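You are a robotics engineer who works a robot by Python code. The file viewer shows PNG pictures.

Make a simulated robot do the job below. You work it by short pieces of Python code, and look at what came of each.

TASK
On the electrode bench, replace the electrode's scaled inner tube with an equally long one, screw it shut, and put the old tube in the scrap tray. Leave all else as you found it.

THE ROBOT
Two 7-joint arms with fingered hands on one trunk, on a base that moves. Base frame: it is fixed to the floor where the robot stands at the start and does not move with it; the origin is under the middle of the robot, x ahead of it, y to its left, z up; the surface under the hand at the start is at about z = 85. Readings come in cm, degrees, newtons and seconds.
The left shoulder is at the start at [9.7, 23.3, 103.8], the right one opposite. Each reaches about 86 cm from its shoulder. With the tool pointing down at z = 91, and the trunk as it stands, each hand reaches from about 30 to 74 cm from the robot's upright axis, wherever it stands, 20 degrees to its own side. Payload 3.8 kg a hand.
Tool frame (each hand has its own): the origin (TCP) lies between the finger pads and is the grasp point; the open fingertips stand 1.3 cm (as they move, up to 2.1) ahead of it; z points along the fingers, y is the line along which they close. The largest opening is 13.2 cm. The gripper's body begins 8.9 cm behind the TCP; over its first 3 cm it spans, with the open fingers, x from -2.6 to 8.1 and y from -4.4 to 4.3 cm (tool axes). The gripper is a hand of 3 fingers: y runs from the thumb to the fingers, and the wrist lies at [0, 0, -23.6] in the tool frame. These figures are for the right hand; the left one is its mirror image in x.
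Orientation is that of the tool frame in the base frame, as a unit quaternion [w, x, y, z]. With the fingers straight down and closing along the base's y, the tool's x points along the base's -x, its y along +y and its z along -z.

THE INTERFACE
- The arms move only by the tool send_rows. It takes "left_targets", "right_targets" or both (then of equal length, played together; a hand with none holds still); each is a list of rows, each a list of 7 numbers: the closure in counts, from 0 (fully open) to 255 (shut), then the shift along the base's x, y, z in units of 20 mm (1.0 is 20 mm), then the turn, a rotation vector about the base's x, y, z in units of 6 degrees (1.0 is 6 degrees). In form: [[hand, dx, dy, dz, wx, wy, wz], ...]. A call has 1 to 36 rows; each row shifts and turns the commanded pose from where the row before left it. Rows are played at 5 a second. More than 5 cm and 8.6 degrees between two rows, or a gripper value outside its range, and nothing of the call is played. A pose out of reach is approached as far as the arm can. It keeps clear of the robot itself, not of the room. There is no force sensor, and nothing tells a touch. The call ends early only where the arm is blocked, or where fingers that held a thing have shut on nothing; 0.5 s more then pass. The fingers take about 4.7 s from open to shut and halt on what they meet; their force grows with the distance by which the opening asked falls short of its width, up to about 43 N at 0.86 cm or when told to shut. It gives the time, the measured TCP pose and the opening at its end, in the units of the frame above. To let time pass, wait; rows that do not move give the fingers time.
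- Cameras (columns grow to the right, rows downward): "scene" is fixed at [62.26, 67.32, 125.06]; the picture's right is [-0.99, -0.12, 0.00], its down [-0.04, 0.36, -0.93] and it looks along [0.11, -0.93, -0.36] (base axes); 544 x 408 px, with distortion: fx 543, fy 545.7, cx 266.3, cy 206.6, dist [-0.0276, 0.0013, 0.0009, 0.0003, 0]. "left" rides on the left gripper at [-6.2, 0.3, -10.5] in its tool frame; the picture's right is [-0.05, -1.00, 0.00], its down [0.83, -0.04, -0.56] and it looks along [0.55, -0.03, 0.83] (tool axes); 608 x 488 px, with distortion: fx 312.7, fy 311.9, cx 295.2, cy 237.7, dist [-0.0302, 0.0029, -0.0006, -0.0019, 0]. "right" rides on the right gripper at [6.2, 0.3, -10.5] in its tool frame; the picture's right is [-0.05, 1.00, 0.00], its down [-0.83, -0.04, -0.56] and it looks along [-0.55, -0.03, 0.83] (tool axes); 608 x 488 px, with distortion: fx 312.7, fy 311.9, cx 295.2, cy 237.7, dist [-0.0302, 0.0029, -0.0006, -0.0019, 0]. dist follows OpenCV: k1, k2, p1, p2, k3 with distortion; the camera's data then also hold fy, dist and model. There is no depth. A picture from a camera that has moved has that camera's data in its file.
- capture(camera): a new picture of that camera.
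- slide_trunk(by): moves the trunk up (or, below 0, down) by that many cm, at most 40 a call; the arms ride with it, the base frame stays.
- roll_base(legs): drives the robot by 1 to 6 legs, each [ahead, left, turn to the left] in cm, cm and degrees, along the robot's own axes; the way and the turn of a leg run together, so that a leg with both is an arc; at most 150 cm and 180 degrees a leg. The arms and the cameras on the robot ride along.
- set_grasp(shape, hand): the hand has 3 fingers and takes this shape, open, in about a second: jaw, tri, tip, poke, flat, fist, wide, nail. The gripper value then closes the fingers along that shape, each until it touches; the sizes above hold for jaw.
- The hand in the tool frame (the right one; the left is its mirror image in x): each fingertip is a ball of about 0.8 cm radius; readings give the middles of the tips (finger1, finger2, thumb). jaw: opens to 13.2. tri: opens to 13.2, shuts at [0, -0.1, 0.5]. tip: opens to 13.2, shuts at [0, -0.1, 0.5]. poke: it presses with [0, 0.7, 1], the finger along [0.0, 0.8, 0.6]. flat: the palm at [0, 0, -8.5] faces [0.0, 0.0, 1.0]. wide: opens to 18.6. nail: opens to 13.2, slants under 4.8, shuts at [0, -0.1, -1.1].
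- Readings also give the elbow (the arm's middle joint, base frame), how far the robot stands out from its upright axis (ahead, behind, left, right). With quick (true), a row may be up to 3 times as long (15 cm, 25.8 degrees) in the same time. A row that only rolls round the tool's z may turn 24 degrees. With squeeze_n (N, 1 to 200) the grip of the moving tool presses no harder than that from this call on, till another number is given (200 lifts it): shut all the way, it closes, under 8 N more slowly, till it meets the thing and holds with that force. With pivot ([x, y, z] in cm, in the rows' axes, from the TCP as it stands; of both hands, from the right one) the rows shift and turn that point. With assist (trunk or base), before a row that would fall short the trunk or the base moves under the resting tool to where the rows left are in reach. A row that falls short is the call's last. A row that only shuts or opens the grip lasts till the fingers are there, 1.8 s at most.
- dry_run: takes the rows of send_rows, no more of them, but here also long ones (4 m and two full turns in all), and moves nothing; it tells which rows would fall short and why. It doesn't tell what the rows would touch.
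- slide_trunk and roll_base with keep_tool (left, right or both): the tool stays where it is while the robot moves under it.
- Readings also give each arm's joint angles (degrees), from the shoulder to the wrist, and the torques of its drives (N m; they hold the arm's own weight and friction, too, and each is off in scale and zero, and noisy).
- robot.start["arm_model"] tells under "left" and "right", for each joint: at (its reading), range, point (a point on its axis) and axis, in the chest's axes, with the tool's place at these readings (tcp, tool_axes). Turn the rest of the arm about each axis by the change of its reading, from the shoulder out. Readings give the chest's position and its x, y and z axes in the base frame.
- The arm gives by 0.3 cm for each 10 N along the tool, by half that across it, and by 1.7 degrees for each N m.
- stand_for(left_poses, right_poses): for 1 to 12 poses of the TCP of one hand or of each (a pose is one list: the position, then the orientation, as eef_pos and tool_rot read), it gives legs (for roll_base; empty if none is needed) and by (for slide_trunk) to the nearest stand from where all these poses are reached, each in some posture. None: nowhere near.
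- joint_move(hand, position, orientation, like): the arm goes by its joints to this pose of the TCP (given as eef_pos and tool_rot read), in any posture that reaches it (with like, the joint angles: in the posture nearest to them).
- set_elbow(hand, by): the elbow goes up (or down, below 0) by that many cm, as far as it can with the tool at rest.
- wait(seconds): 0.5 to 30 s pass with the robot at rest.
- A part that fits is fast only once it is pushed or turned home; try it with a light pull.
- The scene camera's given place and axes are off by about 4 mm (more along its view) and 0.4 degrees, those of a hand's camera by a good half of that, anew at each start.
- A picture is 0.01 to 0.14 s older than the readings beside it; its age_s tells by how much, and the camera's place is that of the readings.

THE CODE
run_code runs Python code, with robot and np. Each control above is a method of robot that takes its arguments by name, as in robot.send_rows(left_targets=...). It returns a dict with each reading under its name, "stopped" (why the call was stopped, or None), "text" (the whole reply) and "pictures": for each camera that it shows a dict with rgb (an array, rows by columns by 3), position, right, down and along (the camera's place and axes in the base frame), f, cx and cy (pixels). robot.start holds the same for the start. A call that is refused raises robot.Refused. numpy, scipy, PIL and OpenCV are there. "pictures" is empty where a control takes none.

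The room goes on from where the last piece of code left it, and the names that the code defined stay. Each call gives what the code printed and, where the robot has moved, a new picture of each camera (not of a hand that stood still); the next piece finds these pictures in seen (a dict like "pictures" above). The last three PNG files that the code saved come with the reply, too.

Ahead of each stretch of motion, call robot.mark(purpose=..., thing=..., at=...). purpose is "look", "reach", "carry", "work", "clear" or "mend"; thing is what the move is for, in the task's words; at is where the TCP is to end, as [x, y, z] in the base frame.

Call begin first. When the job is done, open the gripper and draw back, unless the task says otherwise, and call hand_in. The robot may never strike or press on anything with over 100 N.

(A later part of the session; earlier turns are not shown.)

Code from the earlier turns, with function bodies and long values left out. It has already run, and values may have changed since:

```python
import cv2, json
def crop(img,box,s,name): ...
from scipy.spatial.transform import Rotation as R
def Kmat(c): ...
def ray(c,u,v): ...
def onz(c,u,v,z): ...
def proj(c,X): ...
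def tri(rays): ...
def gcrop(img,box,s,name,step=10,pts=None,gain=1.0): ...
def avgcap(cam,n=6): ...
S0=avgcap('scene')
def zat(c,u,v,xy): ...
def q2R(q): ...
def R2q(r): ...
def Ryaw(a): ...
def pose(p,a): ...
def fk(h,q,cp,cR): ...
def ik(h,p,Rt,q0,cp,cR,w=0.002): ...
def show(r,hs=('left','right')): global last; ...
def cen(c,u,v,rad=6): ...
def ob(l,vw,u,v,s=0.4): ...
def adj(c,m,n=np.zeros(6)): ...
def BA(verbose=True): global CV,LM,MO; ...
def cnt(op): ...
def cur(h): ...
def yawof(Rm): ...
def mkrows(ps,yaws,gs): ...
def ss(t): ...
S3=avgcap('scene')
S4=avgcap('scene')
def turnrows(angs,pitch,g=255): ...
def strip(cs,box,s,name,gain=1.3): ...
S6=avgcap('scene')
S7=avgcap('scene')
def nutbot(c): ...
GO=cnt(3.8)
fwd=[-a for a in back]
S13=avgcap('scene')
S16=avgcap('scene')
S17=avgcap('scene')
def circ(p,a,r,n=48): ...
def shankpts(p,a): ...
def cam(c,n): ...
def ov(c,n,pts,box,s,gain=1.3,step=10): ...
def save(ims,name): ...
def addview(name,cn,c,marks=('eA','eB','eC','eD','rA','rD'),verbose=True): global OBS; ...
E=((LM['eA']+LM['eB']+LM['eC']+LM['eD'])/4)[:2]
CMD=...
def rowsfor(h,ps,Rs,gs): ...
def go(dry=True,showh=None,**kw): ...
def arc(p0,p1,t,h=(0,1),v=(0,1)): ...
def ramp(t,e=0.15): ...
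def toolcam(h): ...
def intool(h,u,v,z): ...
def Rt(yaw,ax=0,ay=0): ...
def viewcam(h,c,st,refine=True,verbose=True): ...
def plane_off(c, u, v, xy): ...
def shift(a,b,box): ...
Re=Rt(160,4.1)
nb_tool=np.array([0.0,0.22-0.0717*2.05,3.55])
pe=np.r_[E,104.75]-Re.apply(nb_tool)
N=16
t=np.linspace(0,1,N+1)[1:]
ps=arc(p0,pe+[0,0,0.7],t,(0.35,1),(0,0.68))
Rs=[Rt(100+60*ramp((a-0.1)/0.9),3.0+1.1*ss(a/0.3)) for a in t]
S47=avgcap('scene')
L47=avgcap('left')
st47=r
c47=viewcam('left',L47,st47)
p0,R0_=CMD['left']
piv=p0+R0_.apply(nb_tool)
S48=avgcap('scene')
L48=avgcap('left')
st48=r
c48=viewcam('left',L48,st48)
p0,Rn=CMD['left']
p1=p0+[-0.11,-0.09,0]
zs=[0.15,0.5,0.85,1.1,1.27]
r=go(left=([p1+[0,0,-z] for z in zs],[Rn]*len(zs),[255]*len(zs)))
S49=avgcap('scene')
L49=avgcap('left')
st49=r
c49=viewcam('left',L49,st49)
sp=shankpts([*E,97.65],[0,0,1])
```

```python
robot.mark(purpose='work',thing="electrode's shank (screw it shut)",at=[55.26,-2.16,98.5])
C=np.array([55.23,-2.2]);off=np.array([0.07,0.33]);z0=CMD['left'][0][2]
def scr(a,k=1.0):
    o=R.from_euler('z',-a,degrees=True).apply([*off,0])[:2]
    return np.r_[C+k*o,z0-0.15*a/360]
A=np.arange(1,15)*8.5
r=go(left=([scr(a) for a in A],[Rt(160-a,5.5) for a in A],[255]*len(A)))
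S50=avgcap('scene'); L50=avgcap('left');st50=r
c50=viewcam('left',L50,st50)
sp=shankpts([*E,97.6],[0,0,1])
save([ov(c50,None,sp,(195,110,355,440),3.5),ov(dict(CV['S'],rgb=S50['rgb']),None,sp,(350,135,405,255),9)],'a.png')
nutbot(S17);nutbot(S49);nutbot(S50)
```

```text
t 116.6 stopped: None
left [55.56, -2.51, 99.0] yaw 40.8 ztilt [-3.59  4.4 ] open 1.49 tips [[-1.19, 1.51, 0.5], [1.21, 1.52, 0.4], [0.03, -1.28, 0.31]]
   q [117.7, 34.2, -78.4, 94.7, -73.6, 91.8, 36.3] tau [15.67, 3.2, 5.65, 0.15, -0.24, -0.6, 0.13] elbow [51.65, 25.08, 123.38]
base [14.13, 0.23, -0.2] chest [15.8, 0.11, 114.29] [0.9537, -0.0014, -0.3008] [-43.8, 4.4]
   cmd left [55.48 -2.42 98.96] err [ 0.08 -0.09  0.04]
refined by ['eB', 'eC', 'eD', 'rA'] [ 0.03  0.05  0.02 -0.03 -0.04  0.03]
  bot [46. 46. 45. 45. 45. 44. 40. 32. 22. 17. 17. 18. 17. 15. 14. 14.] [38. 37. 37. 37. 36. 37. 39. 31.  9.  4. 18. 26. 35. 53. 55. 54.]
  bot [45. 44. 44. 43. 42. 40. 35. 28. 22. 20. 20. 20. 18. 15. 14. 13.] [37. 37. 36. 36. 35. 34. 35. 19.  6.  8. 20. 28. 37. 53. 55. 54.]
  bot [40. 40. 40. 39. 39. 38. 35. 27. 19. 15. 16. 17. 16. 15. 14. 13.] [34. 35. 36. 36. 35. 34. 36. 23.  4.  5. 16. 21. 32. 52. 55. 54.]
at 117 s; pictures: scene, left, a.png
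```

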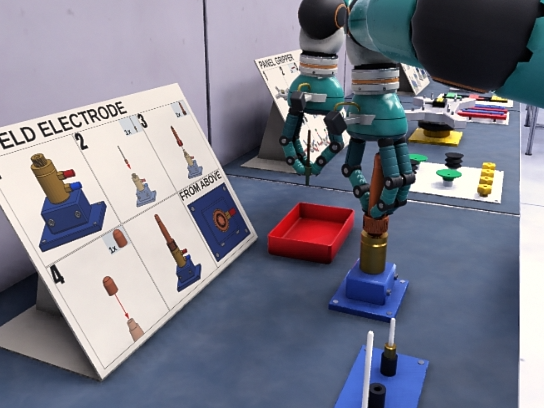

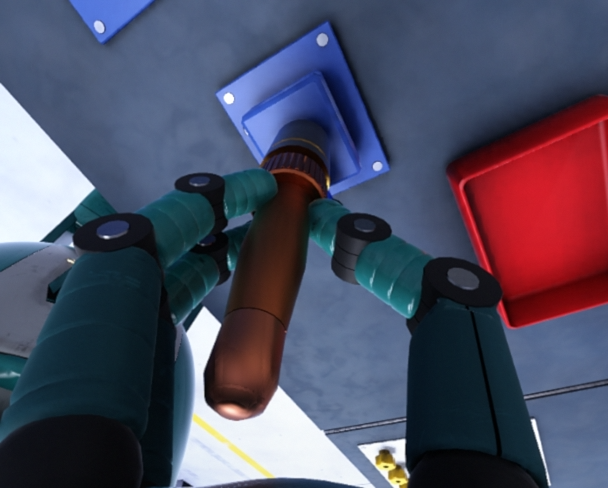

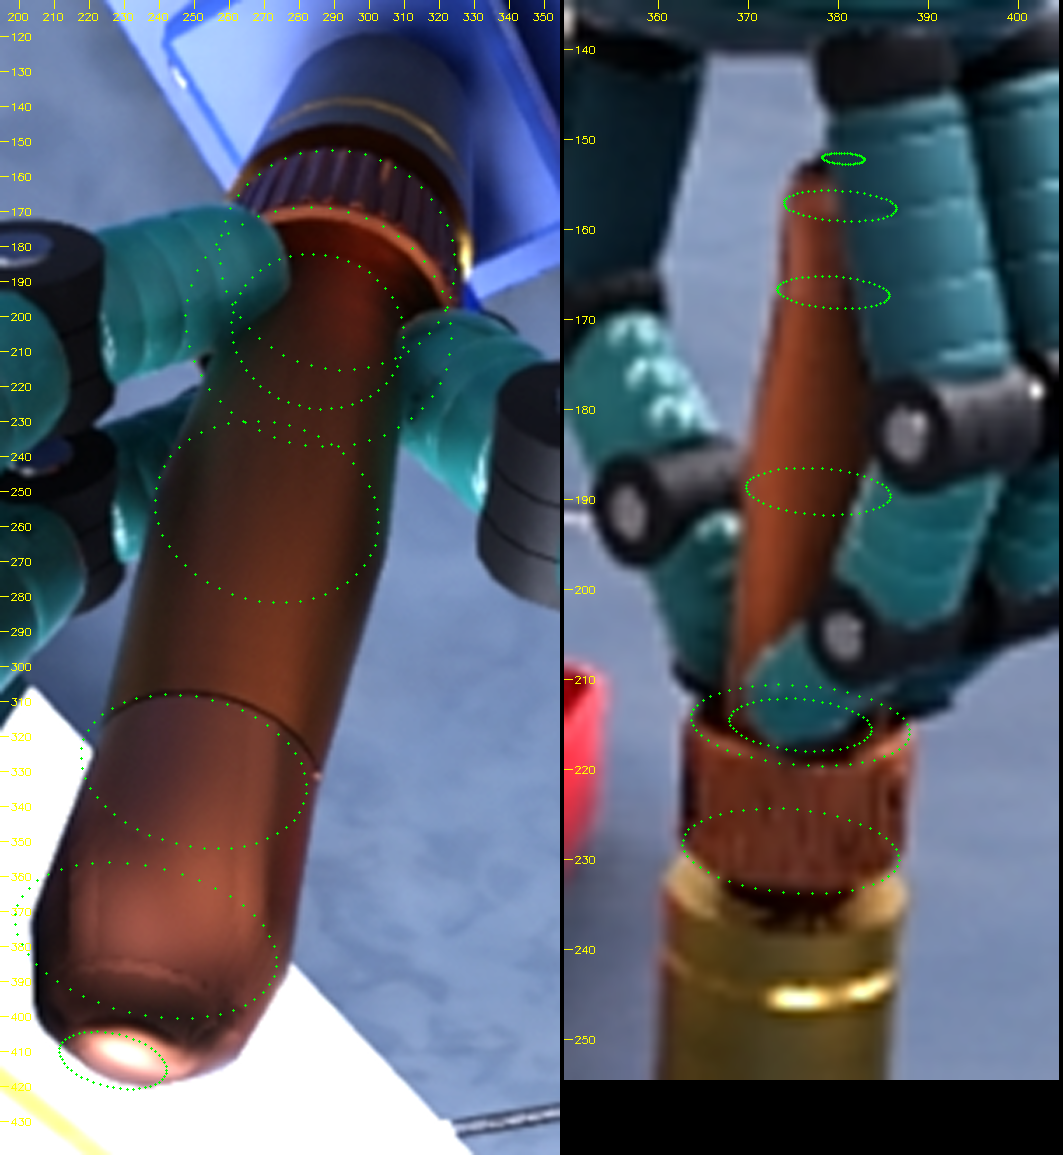

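```python
try:
    A=119+np.cumsum([12,20,20,20,20,20,20,20,20,20,12])
    r=go(dry=False,left=([scr(a) for a in A],[Rt(160-a,5.5) for a in A],[255]*len(A)))
except robot.Refused as e:
    print('refused',e)
    A=119+np.arange(1,25)*8.5
    r=go(left=([scr(a) for a in A],[Rt(160-a,5.5) for a in A],[255]*len(A)))
S51=avgcap('scene'); L51=avgcap('left');st51=last
c51=viewcam('left',L51,st51)
sp=shankpts([*E,97.52],[0,0,1])
save([ov(c51,None,sp,(195,110,355,440),3.5),ov(dict(CV['S'],rgb=S51['rgb']),None,sp,(350,135,405,255),9)],'a.png')
nutbot(S49);nutbot(S50);nutbot(S51);nutbot(S16)
```

```text
t 119.3 stopped: None
left [55.2, -1.78, 98.91] yaw -163.2 ztilt [ 1.71 -5.3 ] open 1.44 tips [[-1.16, 1.39, 0.49], [1.14, 1.4, 0.57], [0.03, -1.28, 0.31]]
   q [107.7, 40.0, -66.3, 106.9, -84.2, 91.1, -162.2] tau [14.51, 1.96, 4.96, 0.97, -0.4, -0.94, 0.07] elbow [52.0, 29.72, 119.04]
base [14.13, 0.24, -0.2] chest [15.87, 0.04, 114.13] [0.9522, -0.0014, -0.3055] [-43.8, 4.4]
   cmd left [55.09 -1.89 98.87] err [0.11 0.11 0.04]
refined by ['eA', 'eB', 'rA', 'rD'] [-0.04  0.01  0.08  0.03  0.01  0.06]
  bot [45. 44. 44. 43. 42. 40. 35. 28. 22. 20. 20. 20. 18. 15. 14. 13.] [37. 37. 36. 36. 35. 34. 35. 19.  6.  8. 20. 28. 37. 53. 55. 54.]
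  bot [40. 40. 40. 39. 39. 38. 35. 27. 19. 15. 16. 17. 16. 15. 14. 13.] [34. 35. 36. 36. 35. 34. 36. 23.  4.  5. 16. 21. 32. 52. 55. 54.]
  bot [41. 41. 41. 40. 40. 38. 36. 31. 23. 17. 14. 13. 13. 13. 12. 12.] [37. 37. 37. 37. 37. 35. 37. 37. 15.  3. 10. 13. 28. 50. 52. 52.]
  bot [35. 36. 37. 38. 39. 39. 38. 34. 25. 18. 16. 16. 15. 14. 13. 13.] [28. 27. 29. 31. 32. 31. 32. 38. 17.  3. 13. 19. 31. 52. 54. 54.]
at 119 s; pictures: scene, left, a.png
```

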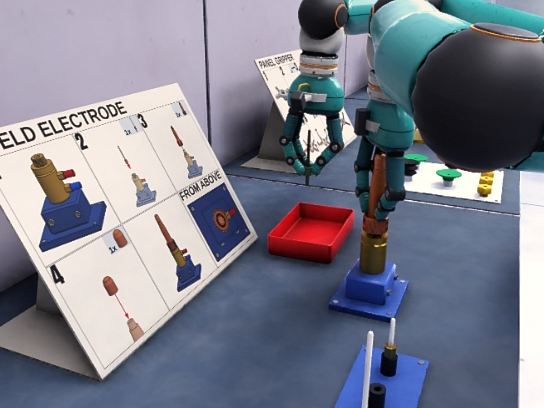

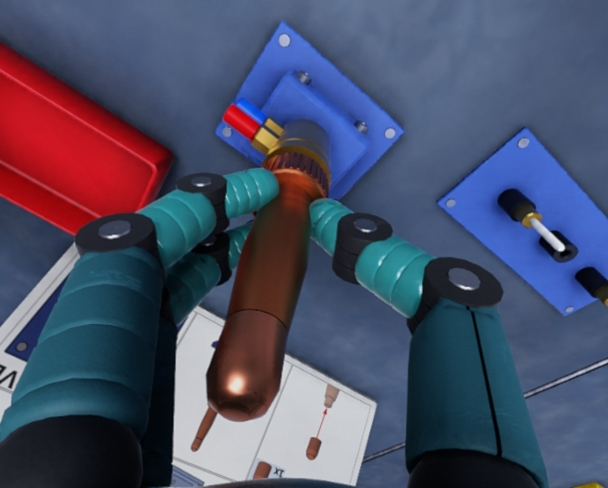

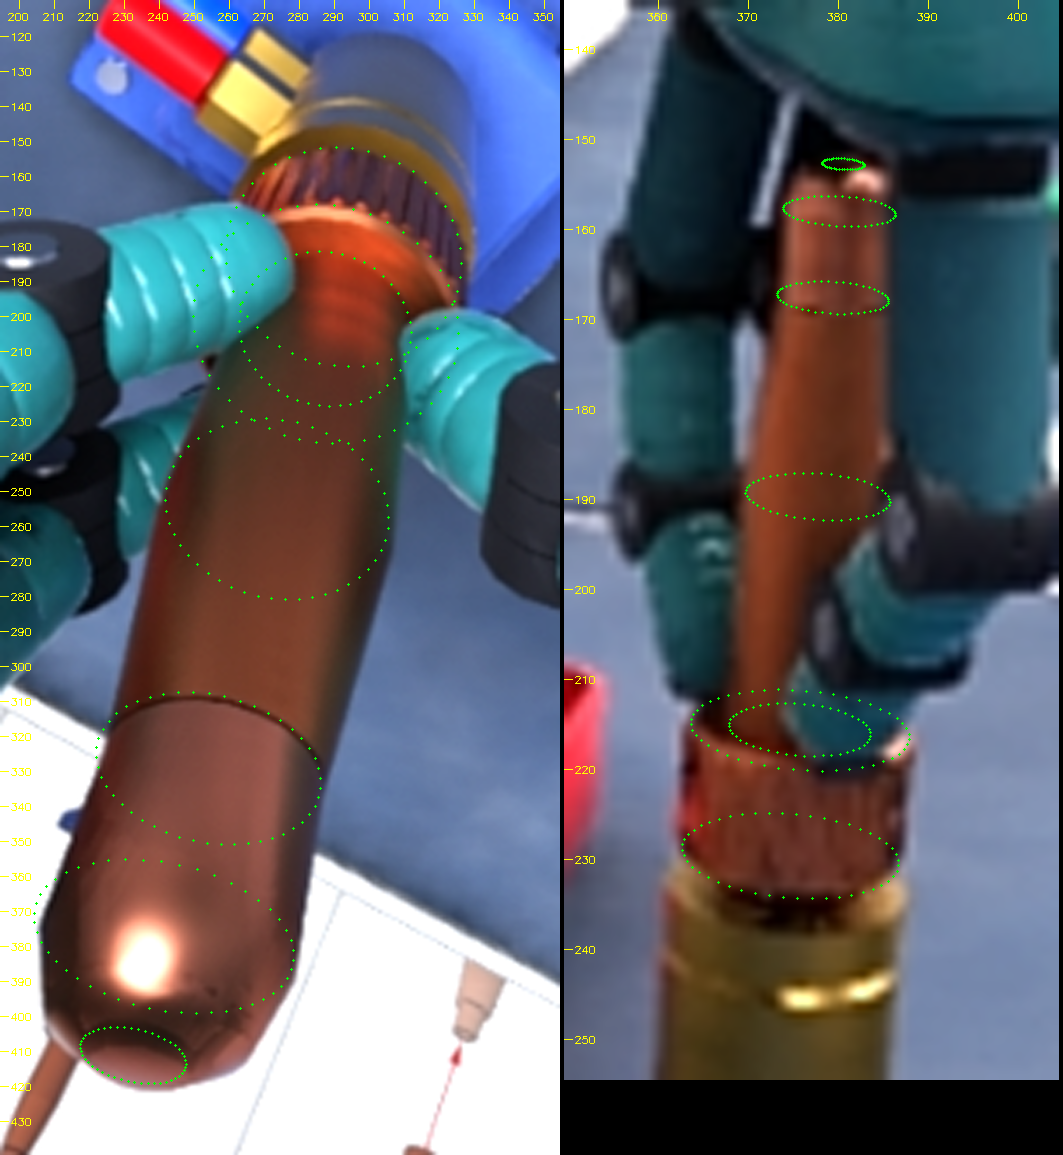

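```python
C=np.array([55.24,-2.18]);left_deg=1117
cs_=np.cumsum(fwd)
def windback(y0,z1,tilt0=0,sq=22):
    p0=CMD['left'][0];tot=165-y0;k=cs_/330
    ps=[p0]+[p0+(np.r_[C,z1]-p0)*min(1,a*2) for a in k]+[np.r_[C,z1]]
    Rs=[CMD['left'][1]]+[Rt(y0+tot*a,tilt0*max(0,1-2*a)) for a in k]+[Rt(165)]
    return go(dry=False,left=(ps,Rs,[GO]*(len(ps)-1)+[255]),squeeze_n=sq)
def stroke(angs,y0=165):
    p0=CMD['left'][0];A=np.cumsum(angs)
    return go(dry=False,left=([p0-[0,0,0.15*a/360] for a in A],[Rt(y0-a) for a in A],[255]*len(A)))
r=windback(-163,98.5+0.15*left_deg/360,5.5)
if not r['stopped']:
    r=stroke(fwd);left_deg-=330
    S52=avgcap('scene',4);nutbot(S52);nutbot(S13)
if not r['stopped']:
    r=windback(-165,98.5+0.15*left_deg/360)
if not r['stopped']:
    r=stroke(fwd);left_deg-=330
    S53=avgcap('scene',4);nutbot(S53);nutbot(S7)
strip([S51,S52,S53],(355,148,395,255),10,'c.png')
```

```text
t 125.6 stopped: None
left [55.41, -2.21, 98.97] yaw 164.8 ztilt [-0.02 -0.11] open 1.49 tips [[-1.24, 1.61, 0.51], [1.2, 1.48, 0.55], [-0.01, -1.72, 0.43]]
   q [127.2, 39.5, -90.0, 101.8, -68.9, 77.0, 160.1] tau [15.77, 3.84, 4.79, 0.11, 0.18, -0.02, 0.15] elbow [50.01, 26.85, 128.08]
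base [14.13, 0.24, -0.2] chest [15.92, -0.0, 114.11] [0.9519, -0.0013, -0.3065] [-43.8, 4.4]
   cmd left [55.24 -2.18 98.97] err [ 0.17 -0.03  0.  ]
t 129.0 stopped: None
left [55.47, -1.98, 98.81] yaw -165.1 ztilt [ 0.36 -0.07] open 1.49 tips [[-1.26, 1.72, 0.59], [1.2, 1.48, 0.55], [-0.01, -1.72, 0.43]]
   q [108.6, 35.8, -66.9, 101.8, -83.6, 96.2, -165.0] tau [15.82, 2.78, 6.02, 2.29, 0.42, -0.55, 0.12] elbow [52.35, 27.8, 118.82]
base [14.14, 0.23, -0.2] chest [15.93, 0.04, 114.23] [0.9528, -0.0014, -0.3036] [-43.8, 4.4]
   cmd left [55.24 -2.18 98.83] err [ 0.23  0.2  -0.02]
  bot [43. 43. 43. 44. 44. 45. 45. 44. 37. 26. 14. 11. 10. 12. 13. 13.] [34. 34. 36. 36. 36. 35. 36. 38. 44. 15.  4.  7. 25. 51. 53. 52.]
  bot [35. 36. 37. 38. 39. 39. 40. 39. 34. 26. 18. 13. 12. 12. 13. 13.] [29. 32. 33. 34. 34. 35. 37. 39. 41. 20. 14. 10. 27. 52. 54. 54.]
t 135.1 stopped: None
left [55.3, -2.04, 98.84] yaw 164.9 ztilt [-0.05 -0.34] open 1.49 tips [[-1.18, 1.58, 0.69], [1.2, 1.48, 0.55], [0.03, -1.79, 0.38]]
   q [125.7, 39.4, -89.1, 101.7, -69.7, 77.5, 160.5] tau [14.72, 4.67, 4.77, 0.11, -0.09, 0.13, 0.1] elbow [50.19, 27.05, 127.69]
base [14.13, 0.24, -0.2] chest [15.87, -0.01, 114.24] [0.9535, -0.0012, -0.3015] [-43.8, 4.4]
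   cmd left [55.24 -2.18 98.83] err [0.06 0.14 0.01]
t 138.5 stopped: None
left [55.3, -2.22, 98.55] yaw -165.2 ztilt [-0.21 -0.14] open 1.46 tips [[-1.18, 1.58, 0.69], [1.2, 1.48, 0.55], [0.03, -1.79, 0.38]]
   q [108.0, 35.5, -66.6, 101.5, -83.6, 96.4, -165.3] tau [16.71, 2.98, 6.17, 0.85, -0.08, -0.65, 0.05] elbow [52.51, 27.35, 118.53]
base [14.13, 0.24, -0.2] chest [15.9, 0.02, 114.2] [0.9531, -0.0013, -0.3028] [-43.8, 4.4]
   cmd left [55.24 -2.18 98.69] err [ 0.06 -0.04 -0.14]
  bot [38. 38. 39. 38. 38. 38. 38. 38. 37. 32. 22. 12. 10. 11. 12. 12.] [32. 32. 33. 32. 32. 31. 32. 32. 34. 37. 11.  0. 23. 51. 53. 53.]
  bot [40. 41. 42. 42. 42. 43. 44. 45. 45. 42. 34. 21. 14. 13. 14. 14.] [30. 32. 34. 33. 33. 34. 33. 36. 37. 40. 37.  6. 23. 54. 56. 55.]
at 139 s; pictures: scene, left, c.png
```

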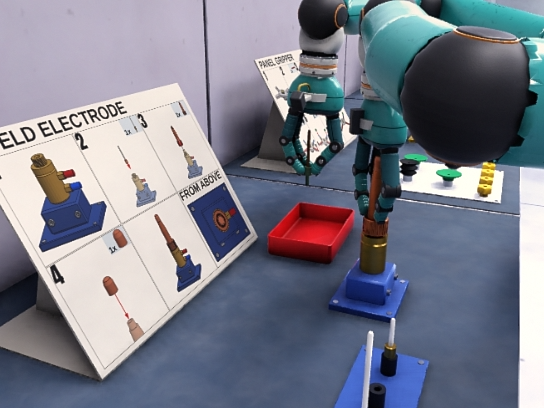

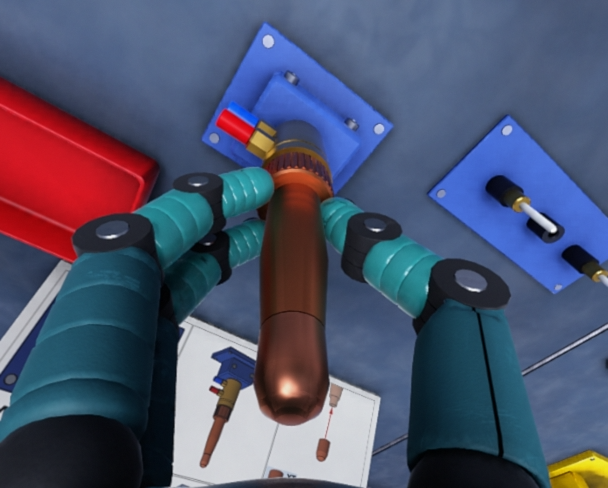

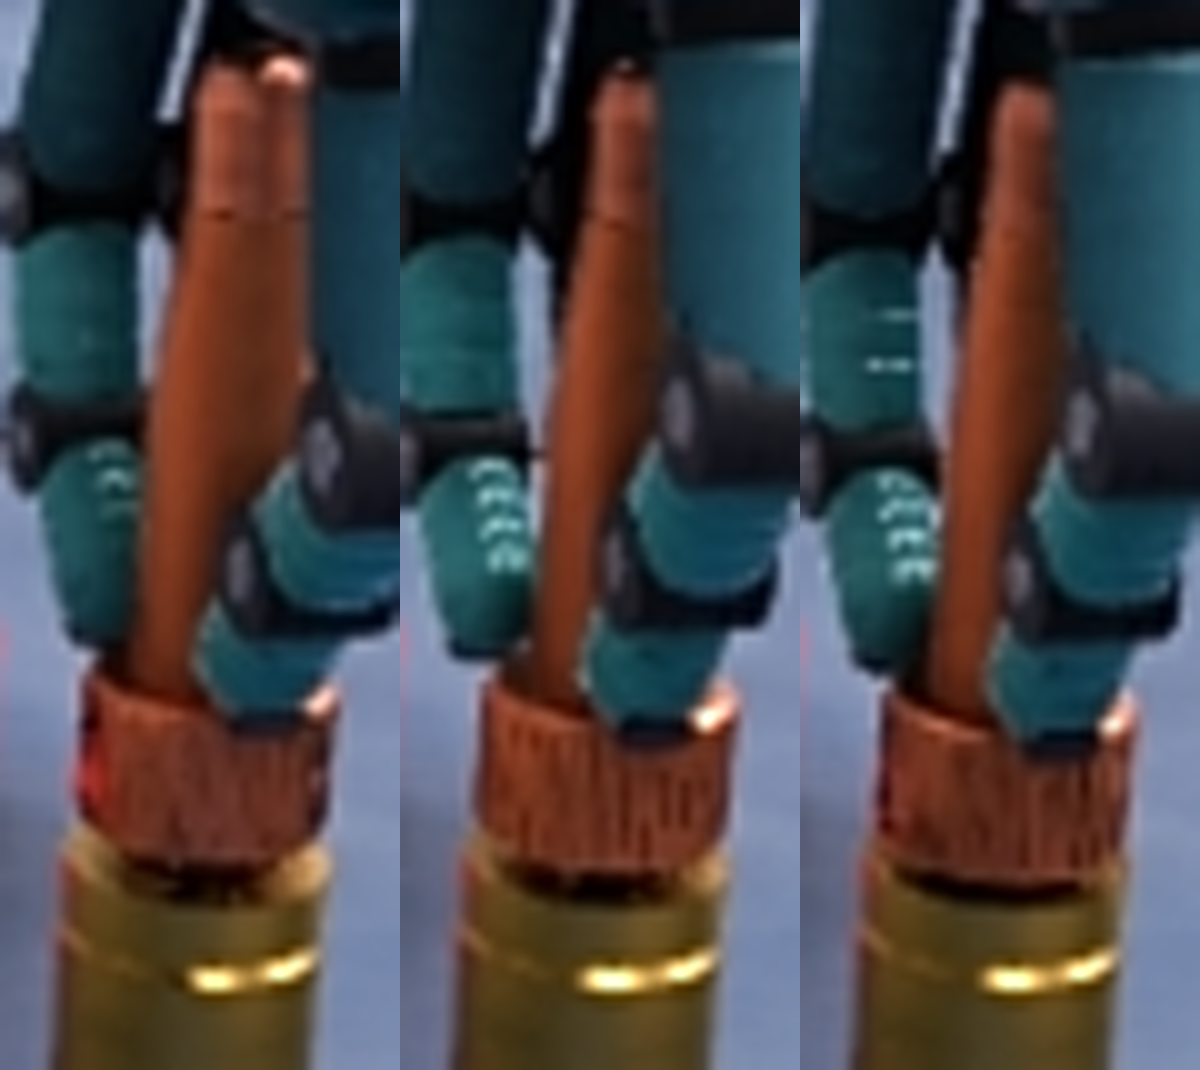

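```python
r=windback(-165,98.5+0.15*left_deg/360)
if not r['stopped']:
    r=stroke(fwd);left_deg-=330
    S54=avgcap('scene',4);nutbot(S54);nutbot(S6);nutbot(S4)
if not r['stopped']:
    p0=CMD['left'][0];A=np.cumsum([12,22,23.8,23.8,23.8,23.8,23.8,23.8,22,11.2])
    p1=np.r_[C,98.6]
    ps=[p0]+[p1]*(len(A)+1);Rs=[Rt(-165)]+[Rt(-165+a) for a in A]+[Rt(45)]
    r=go(dry=False,left=(ps,Rs,[GO]*(len(ps)-1)+[255]),squeeze_n=200)
    S55=avgcap('scene',4);L55=avgcap('left',4)
strip([S4,S54,S55],(355,148,395,255),10,'c.png')
```

```text
t 144.7 stopped: None
left [55.32, -2.26, 98.68] yaw 164.9 ztilt [ 0.2  -0.26] open 1.52 tips [[-1.15, 1.48, 0.63], [1.2, 1.48, 0.55], [0.03, -1.79, 0.38]]
   q [126.0, 39.4, -89.0, 102.1, -70.0, 77.6, 160.8] tau [15.01, 4.63, 4.5, 0.6, -0.45, 0.36, 0.18] elbow [50.77, 27.1, 127.45]
base [14.13, 0.23, -0.2] chest [15.86, -0.07, 114.19] [0.9522, -0.0013, -0.3055] [-43.8, 4.4]
   cmd left [55.24 -2.18 98.69] err [ 0.08 -0.08 -0.01]
t 148.1 stopped: None
left [55.31, -2.27, 98.63] yaw -165.2 ztilt [ 0.29 -0.42] open 1.41 tips [[-1.15, 1.48, 0.63], [1.2, 1.48, 0.55], [0.03, -1.79, 0.38]]
   q [108.9, 35.9, -67.4, 102.0, -83.4, 95.4, -164.8] tau [15.79, 2.59, 4.56, 1.33, 0.14, 0.13, 0.06] elbow [52.51, 27.33, 118.96]
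base [14.13, 0.23, -0.2] chest [15.86, -0.04, 114.18] [0.9521, -0.0013, -0.3057] [-43.8, 4.4]
   cmd left [55.24 -2.18 98.55] err [ 0.07 -0.09  0.08]
  bot [44. 45. 45. 46. 46. 45. 45. 45. 45. 43. 35. 25. 16. 13. 12. 12.] [36. 35. 37. 38. 37. 36. 37. 38. 38. 39. 37. 16. 21. 49. 53. 53.]
  bot [37. 37. 38. 39. 40. 39. 39. 38. 37. 36. 33. 26. 19. 15. 13. 13.] [29. 30. 31. 33. 34. 32. 31. 30. 30. 30. 32. 24. 25. 50. 54. 54.]
  bot [45. 46. 46. 46. 47. 47. 47. 46. 46. 44. 39. 30. 20. 14. 13. 12.] [37. 37. 36. 36. 38. 38. 39. 38. 36. 37. 39. 27. 23. 47. 51. 52.]
t 153.2 stopped: None
left [55.38, -2.11, 98.5] yaw 45.2 ztilt [-0.63  0.61] open 1.73 tips [[-1.25, 1.68, 0.46], [1.26, 1.66, 0.5], [-0.05, -1.59, 0.26]]
   q [117.1, 37.7, -78.7, 100.8, -76.2, 86.9, 42.9] tau [16.82, 3.36, 6.1, 0.6, -0.01, -0.57, 0.2] elbow [51.64, 27.54, 123.26]
base [14.14, 0.23, -0.2] chest [15.87, 0.05, 114.27] [0.9536, -0.0013, -0.3011] [-43.8, 4.4]
   cmd left [55.24 -2.18 98.6 ] err [ 0.14  0.07 -0.1 ]
at 153 s; pictures: scene, left, c.png
```

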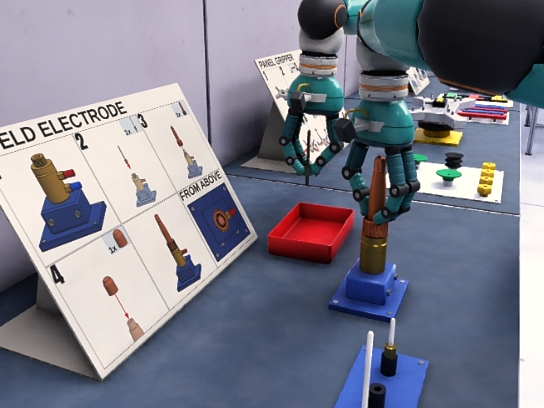

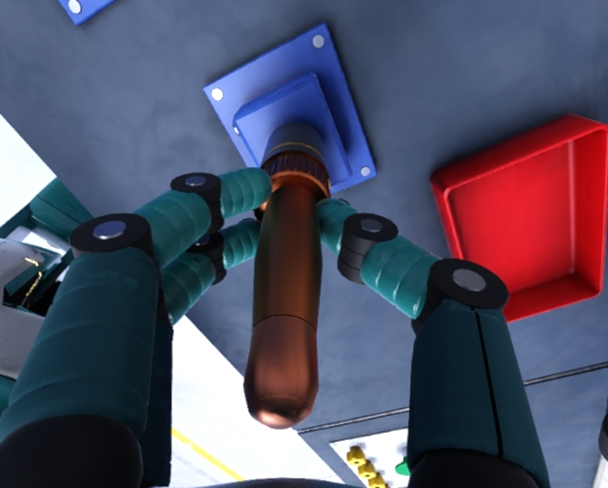

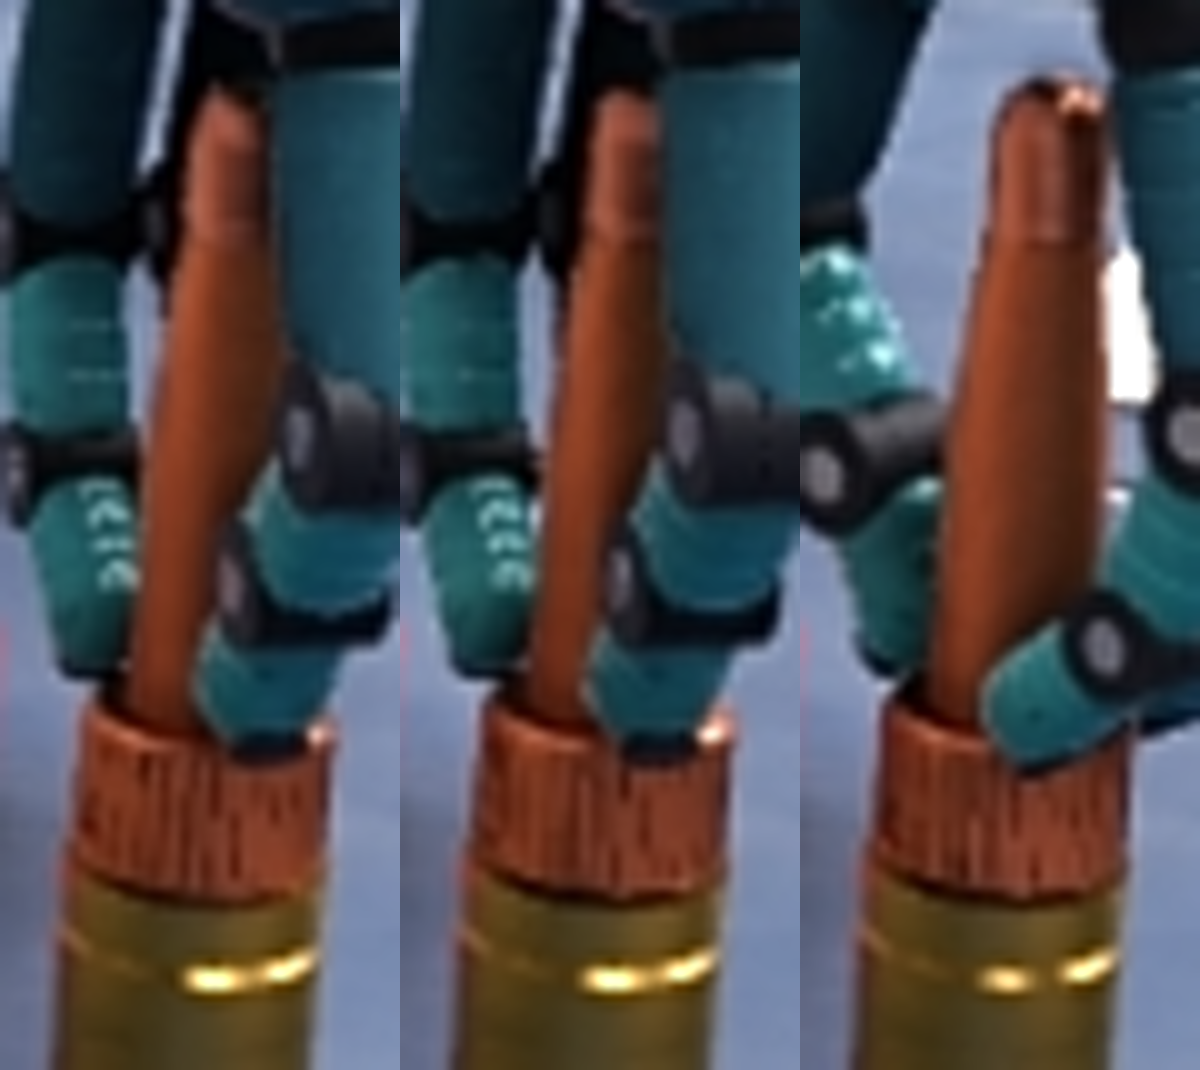

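```python
r=stroke([12,20,20,20,18,14,10,8,5],45)
S56=avgcap('scene');L56=avgcap('left');nutbot(S56);nutbot(S4)
strip([L55,L56],(255,140,338,200),7,'a.png',gain=1.8)
strip([S4,S55,S56],(355,205,395,255),10,'c.png')
```

```text
t 155.4 stopped: None
left [55.23, -2.22, 98.38] yaw -81.9 ztilt [0.72 0.13] open 1.71 tips [[-1.25, 1.68, 0.46], [1.26, 1.66, 0.5], [-0.05, -1.59, 0.26]]
   q [111.4, 36.6, -71.2, 102.3, -81.8, 92.5, -81.7] tau [16.28, 3.86, 6.18, 0.33, -0.48, -0.38, -0.24] elbow [52.18, 27.74, 120.42]
base [14.13, 0.24, -0.2] chest [15.82, 0.05, 114.23] [0.9534, -0.0013, -0.3017] [-43.8, 4.4]
   cmd left [55.24 -2.18 98.55] err [-0.01 -0.04 -0.17]
  bot [47. 47. 47. 47. 47. 47. 47. 47. 48. 47. 43. 35. 24. 17. 14. 14.] [38. 39. 38. 39. 38. 38. 37. 37. 36. 35. 38. 30. 30. 49. 54. 53.]
  bot [45. 46. 46. 46. 47. 47. 47. 46. 46. 44. 39. 30. 20. 14. 13. 12.] [37. 37. 36. 36. 38. 38. 39. 38. 36. 37. 39. 27. 23. 47. 51. 52.]
at 155 s; pictures: scene, left, a.png, c.png
```

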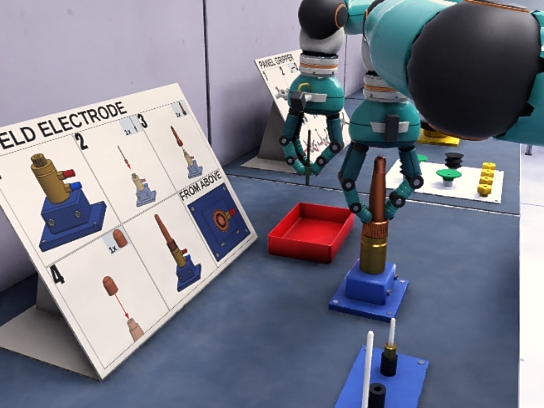

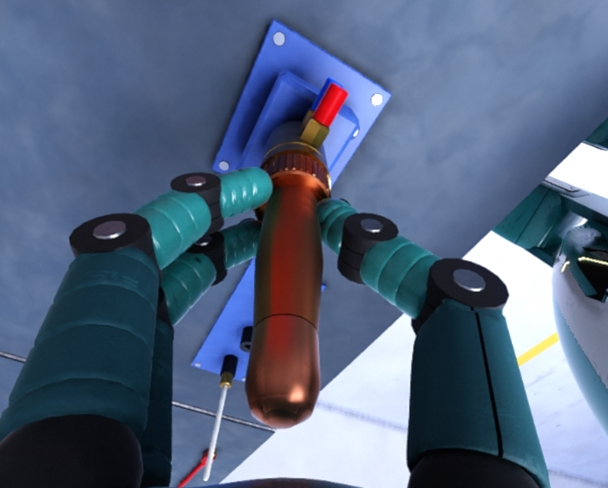

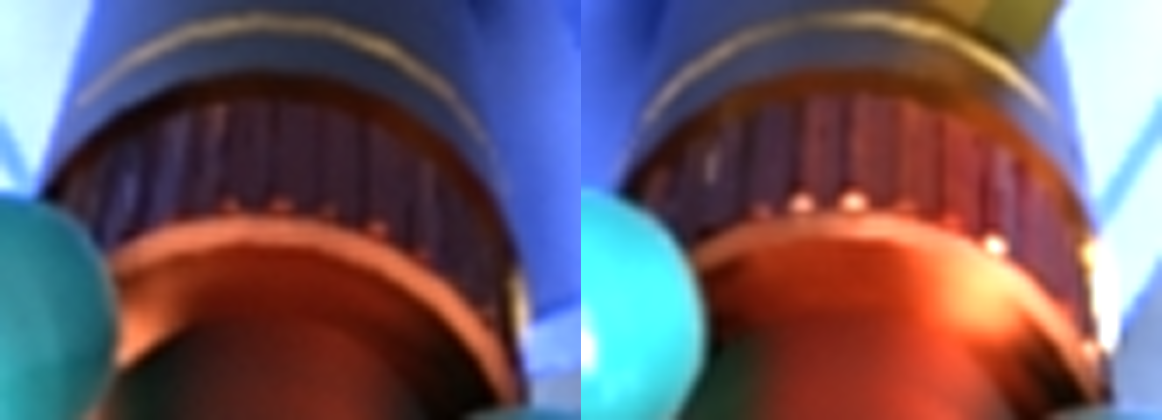

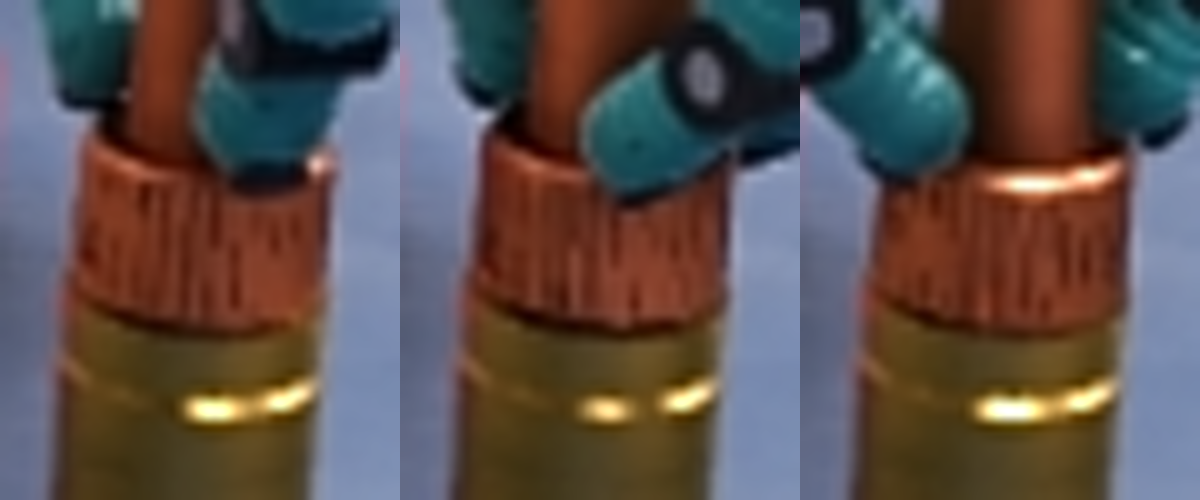

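```python
r=stroke([4,4,4,4],-82)
S57=avgcap('scene');L57=avgcap('left');nutbot(S57);nutbot(S56)
strip([L55,L56,L57],(255,140,338,200),6,'a.png',gain=1.8)
strip([S4,S56,S57],(355,205,395,255),10,'c.png')
```

```text
t 156.8 stopped: None
left [55.3, -1.82, 98.51] yaw -97.9 ztilt [ 0.48 -0.03] open 1.66 tips [[-1.18, 1.64, 0.59], [1.16, 1.44, 0.47], [-0.02, -1.45, 0.31]]
   q [110.4, 36.8, -70.2, 102.4, -82.4, 93.4, -97.9] tau [17.38, 0.27, 7.45, 0.21, -0.27, -2.44, 0.06] elbow [52.19, 27.77, 119.95]
base [14.13, 0.24, -0.2] chest [15.79, 0.12, 114.35] [0.9534, -0.0015, -0.3017] [-43.8, 4.4]
   cmd left [55.24 -2.18 98.54] err [ 0.06  0.36 -0.03]
  bot [50. 50. 50. 50. 50. 49. 48. 48. 48. 47. 43. 35. 24. 17. 14. 13.] [38. 39. 39. 41. 40. 38. 37. 37. 37. 38. 39. 30. 28. 49. 53. 53.]
  bot [47. 47. 47. 47. 47. 47. 47. 47. 48. 47. 43. 35. 24. 17. 14. 14.] [38. 39. 38. 39. 38. 38. 37. 37. 36. 35. 38. 30. 30. 49. 54. 53.]
at 157 s; pictures: scene, left, a.png, c.png
```

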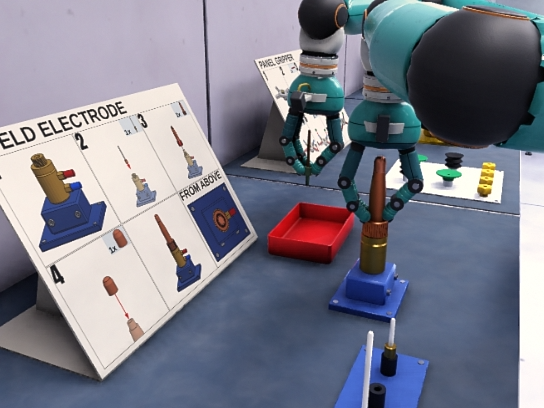

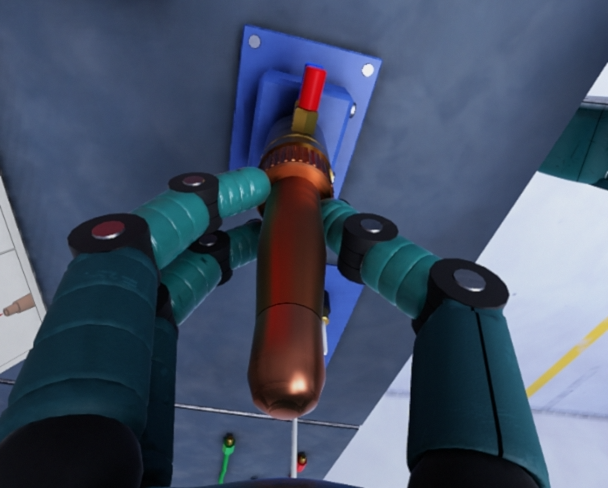

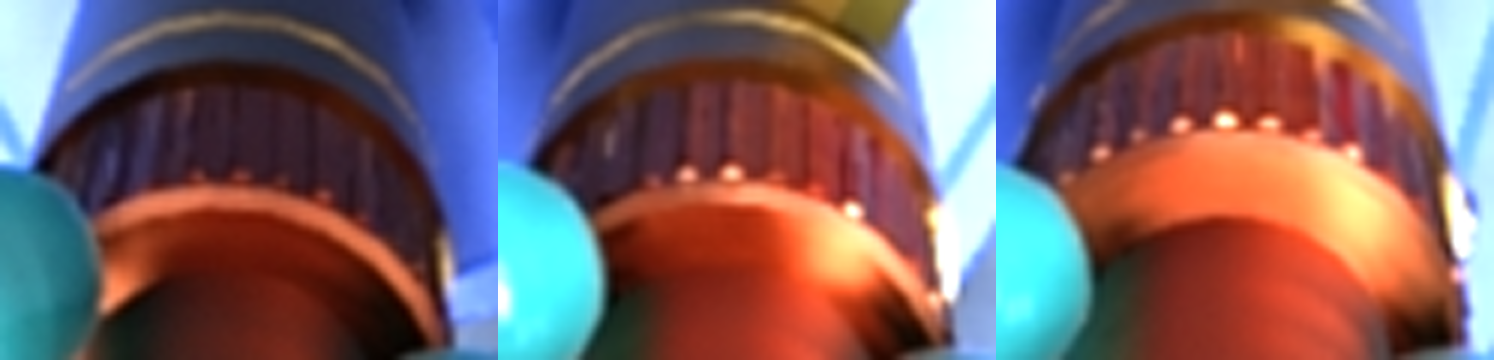

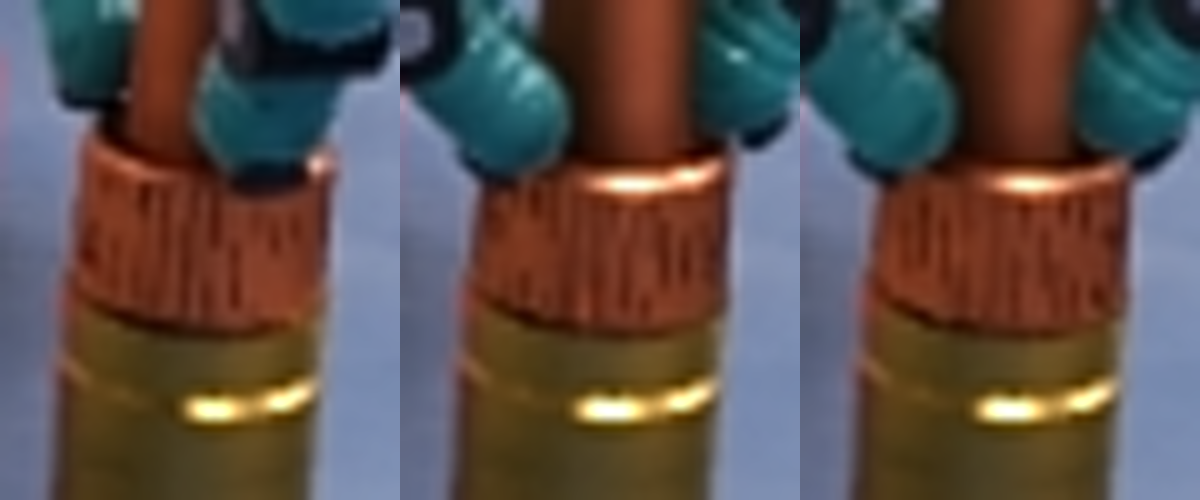

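```python
r=stroke([4,4,4.5,4.5],-98)
S58=avgcap('scene');L58=avgcap('left');nutbot(S58);nutbot(S57)
strip([L56,L57,L58],(255,130,338,200),6,'a.png',gain=1.8)
strip([S3,S56,S57,S58],(355,205,395,255),9,'c.png')
def pat(c):
    p=c['f32'][225:236,364:386,0];p=p-cv2.GaussianBlur(p,(0,0),1.5);return p/np.linalg.norm(p)
for a,b in[('S3','S4'),('S54','S55'),('S55','S56'),('S56','S57'),('S57','S58'),('S5','S6')]: print(a,b,round((pat(globals()[a])*pat(globals()[b])).sum(),2))
```

```text
t 158.0 stopped: None
left [55.53, -1.56, 98.55] yaw -114.2 ztilt [ 0.73 -0.07] open 1.4 tips [[-1.12, 1.9, 0.55], [1.2, -0.83, -0.64], [0.04, -1.3, 0.21]]
   q [109.7, 37.0, -69.2, 102.7, -82.9, 94.2, -114.4] tau [16.53, -2.0, 8.25, 0.64, 0.03, -3.98, -0.29] elbow [52.12, 28.15, 119.68]
base [14.13, 0.24, -0.2] chest [15.79, 0.22, 114.28] [0.9534, -0.0017, -0.3016] [-43.8, 4.4]
   cmd left [55.24 -2.18 98.53] err [0.29 0.62 0.02]
  bot [47. 47. 46. 46. 46. 46. 46. 46. 46. 46. 42. 34. 24. 17. 14. 13.] [37. 36. 36. 37. 37. 35. 35. 36. 37. 38. 38. 29. 28. 48. 53. 52.]
  bot [50. 50. 50. 50. 50. 49. 48. 48. 48. 47. 43. 35. 24. 17. 14. 13.] [38. 39. 39. 41. 40. 38. 37. 37. 37. 38. 39. 30. 28. 49. 53. 53.]
S3 S4 0.87
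S54 S55 0.19
S55 S56 0.04
S56 S57 -0.08
S57 S58 0.93
S5 S6 0.23
at 158 s; pictures: scene, left, a.png, c.png
```

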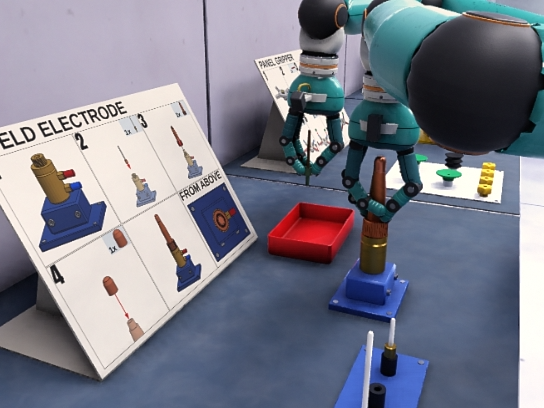

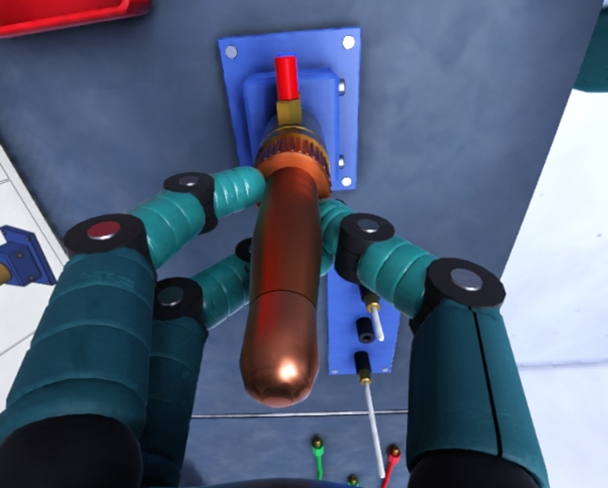

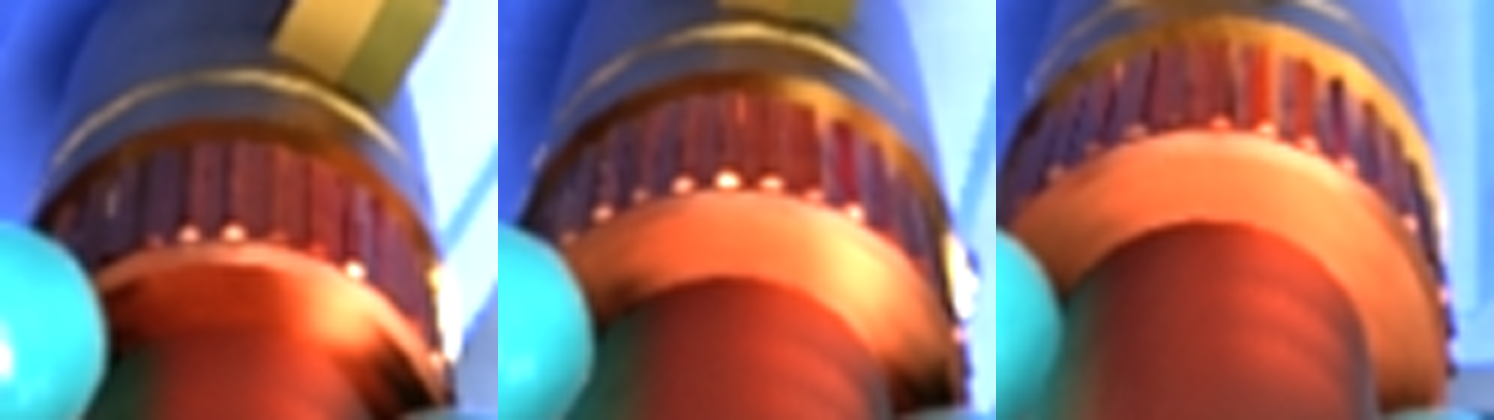

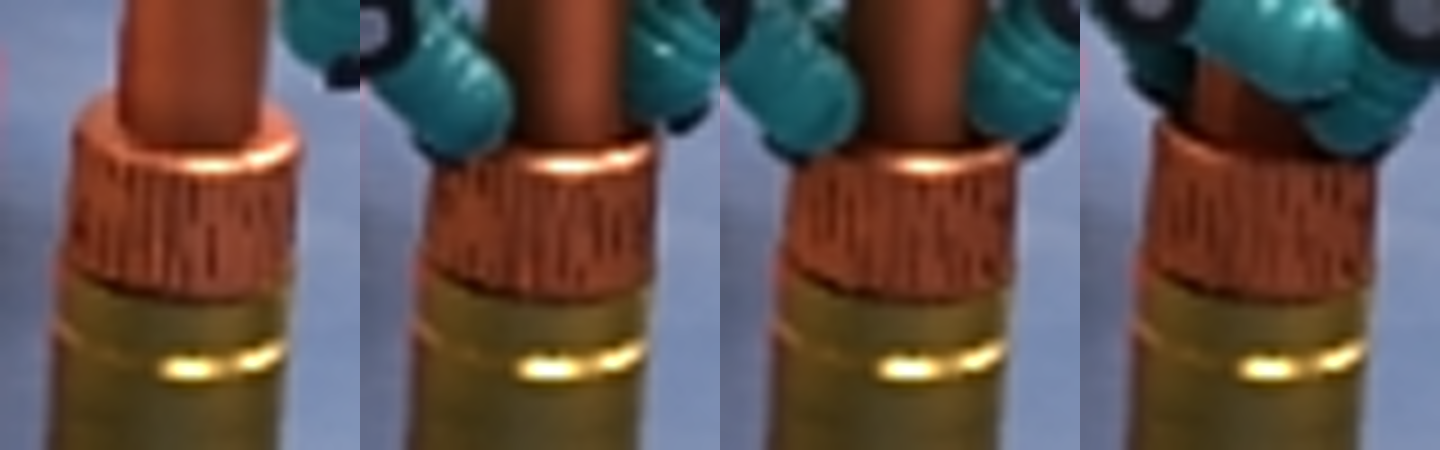

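```python
pl=np.array([49,12,111.])
robot.mark(purpose='clear',thing="electrode",at=pl.tolist())
p0,Rl=CMD['left']
N=11;t=np.linspace(0,1,N+1)[1:]
ps=[p0]+list(arc(p0,pl,t,(0.45,1),(0,0.6)))
r=go(left=(ps,[Rl]*len(ps),[cnt(5.5)]+list(cnt(5.5)*(1-0.7*t))))
S59=avgcap('scene');R59=avgcap('right');L59=avgcap('left');st59=r
show(r,['right'])
print(round((pat(S58)*pat(S59)).sum(),2));nutbot(S0);nutbot(S59)
strip([S0,S59],(355,148,395,255),10,'c.png',1.1)
c59=viewcam('right',R59,st59,refine=False)
print([onz(c59,u,v,88.05) for u,v in[(174,43),(360,22),(222,270),(357,260)]])
```

```text
t 162.1 stopped: None
left [49.07, 11.95, 110.75] yaw -115.1 ztilt [ 0.22 -0.13] open 10.61 tips [[-1.16, 6.25, 0.46], [1.13, 6.25, 0.53], [0.01, -6.27, 0.41]]
   q [117.2, 64.2, -58.7, 120.2, -61.0, 101.9, -117.1] tau [13.18, 2.16, 4.12, -0.84, -0.03, -0.13, 0.13] elbow [45.1, 40.32, 127.12]
base [14.13, 0.23, -0.2] chest [15.78, 0.03, 114.2] [0.953, -0.0013, -0.3029] [-43.8, 4.4]
   cmd left [ 49.  12. 111.] err [ 0.07 -0.05 -0.25]
t 162.1 stopped: None
right [64.84, -19.24, 99.04] yaw -107.1 ztilt [ 2.9  -0.85] open 0.3 tips [[1.17, 1.22, 0.52], [-1.18, 0.48, 0.44], [-0.02, -1.04, 0.38]]
   q [109.4, 66.4, -78.9, 100.6, 100.0, -87.6, 75.1] tau [15.56, 3.46, 6.3, -1.54, 0.06, -0.05, -0.01] elbow [45.28, -42.65, 122.8]
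base [14.13, 0.23, -0.2] chest [15.78, 0.03, 114.2] [0.953, -0.0013, -0.3029] [-43.8, 4.4]
0.94
  bot [52. 51. 51. 51. 51. 52. 52. 53. 52. 51. 46. 36. 25. 18. 15. 14.] [43. 45. 44. 44. 44. 44. 45. 44. 43. 44. 45. 35. 33. 52. 57. 56.]
  bot [51. 49. 49. 48. 47. 46. 46. 46. 46. 46. 42. 34. 24. 17. 14. 13.] [40. 39. 38. 39. 38. 36. 35. 36. 37. 37. 38. 29. 26. 49. 54. 53.]
[array([ 60.95, -11.53,  88.05]), array([ 71.5 , -14.29,  88.05]), array([ 55.67, -27.78,  88.05]), array([ 67.07, -31.33,  88.05])]
at 162 s; pictures: scene, left, c.png
```

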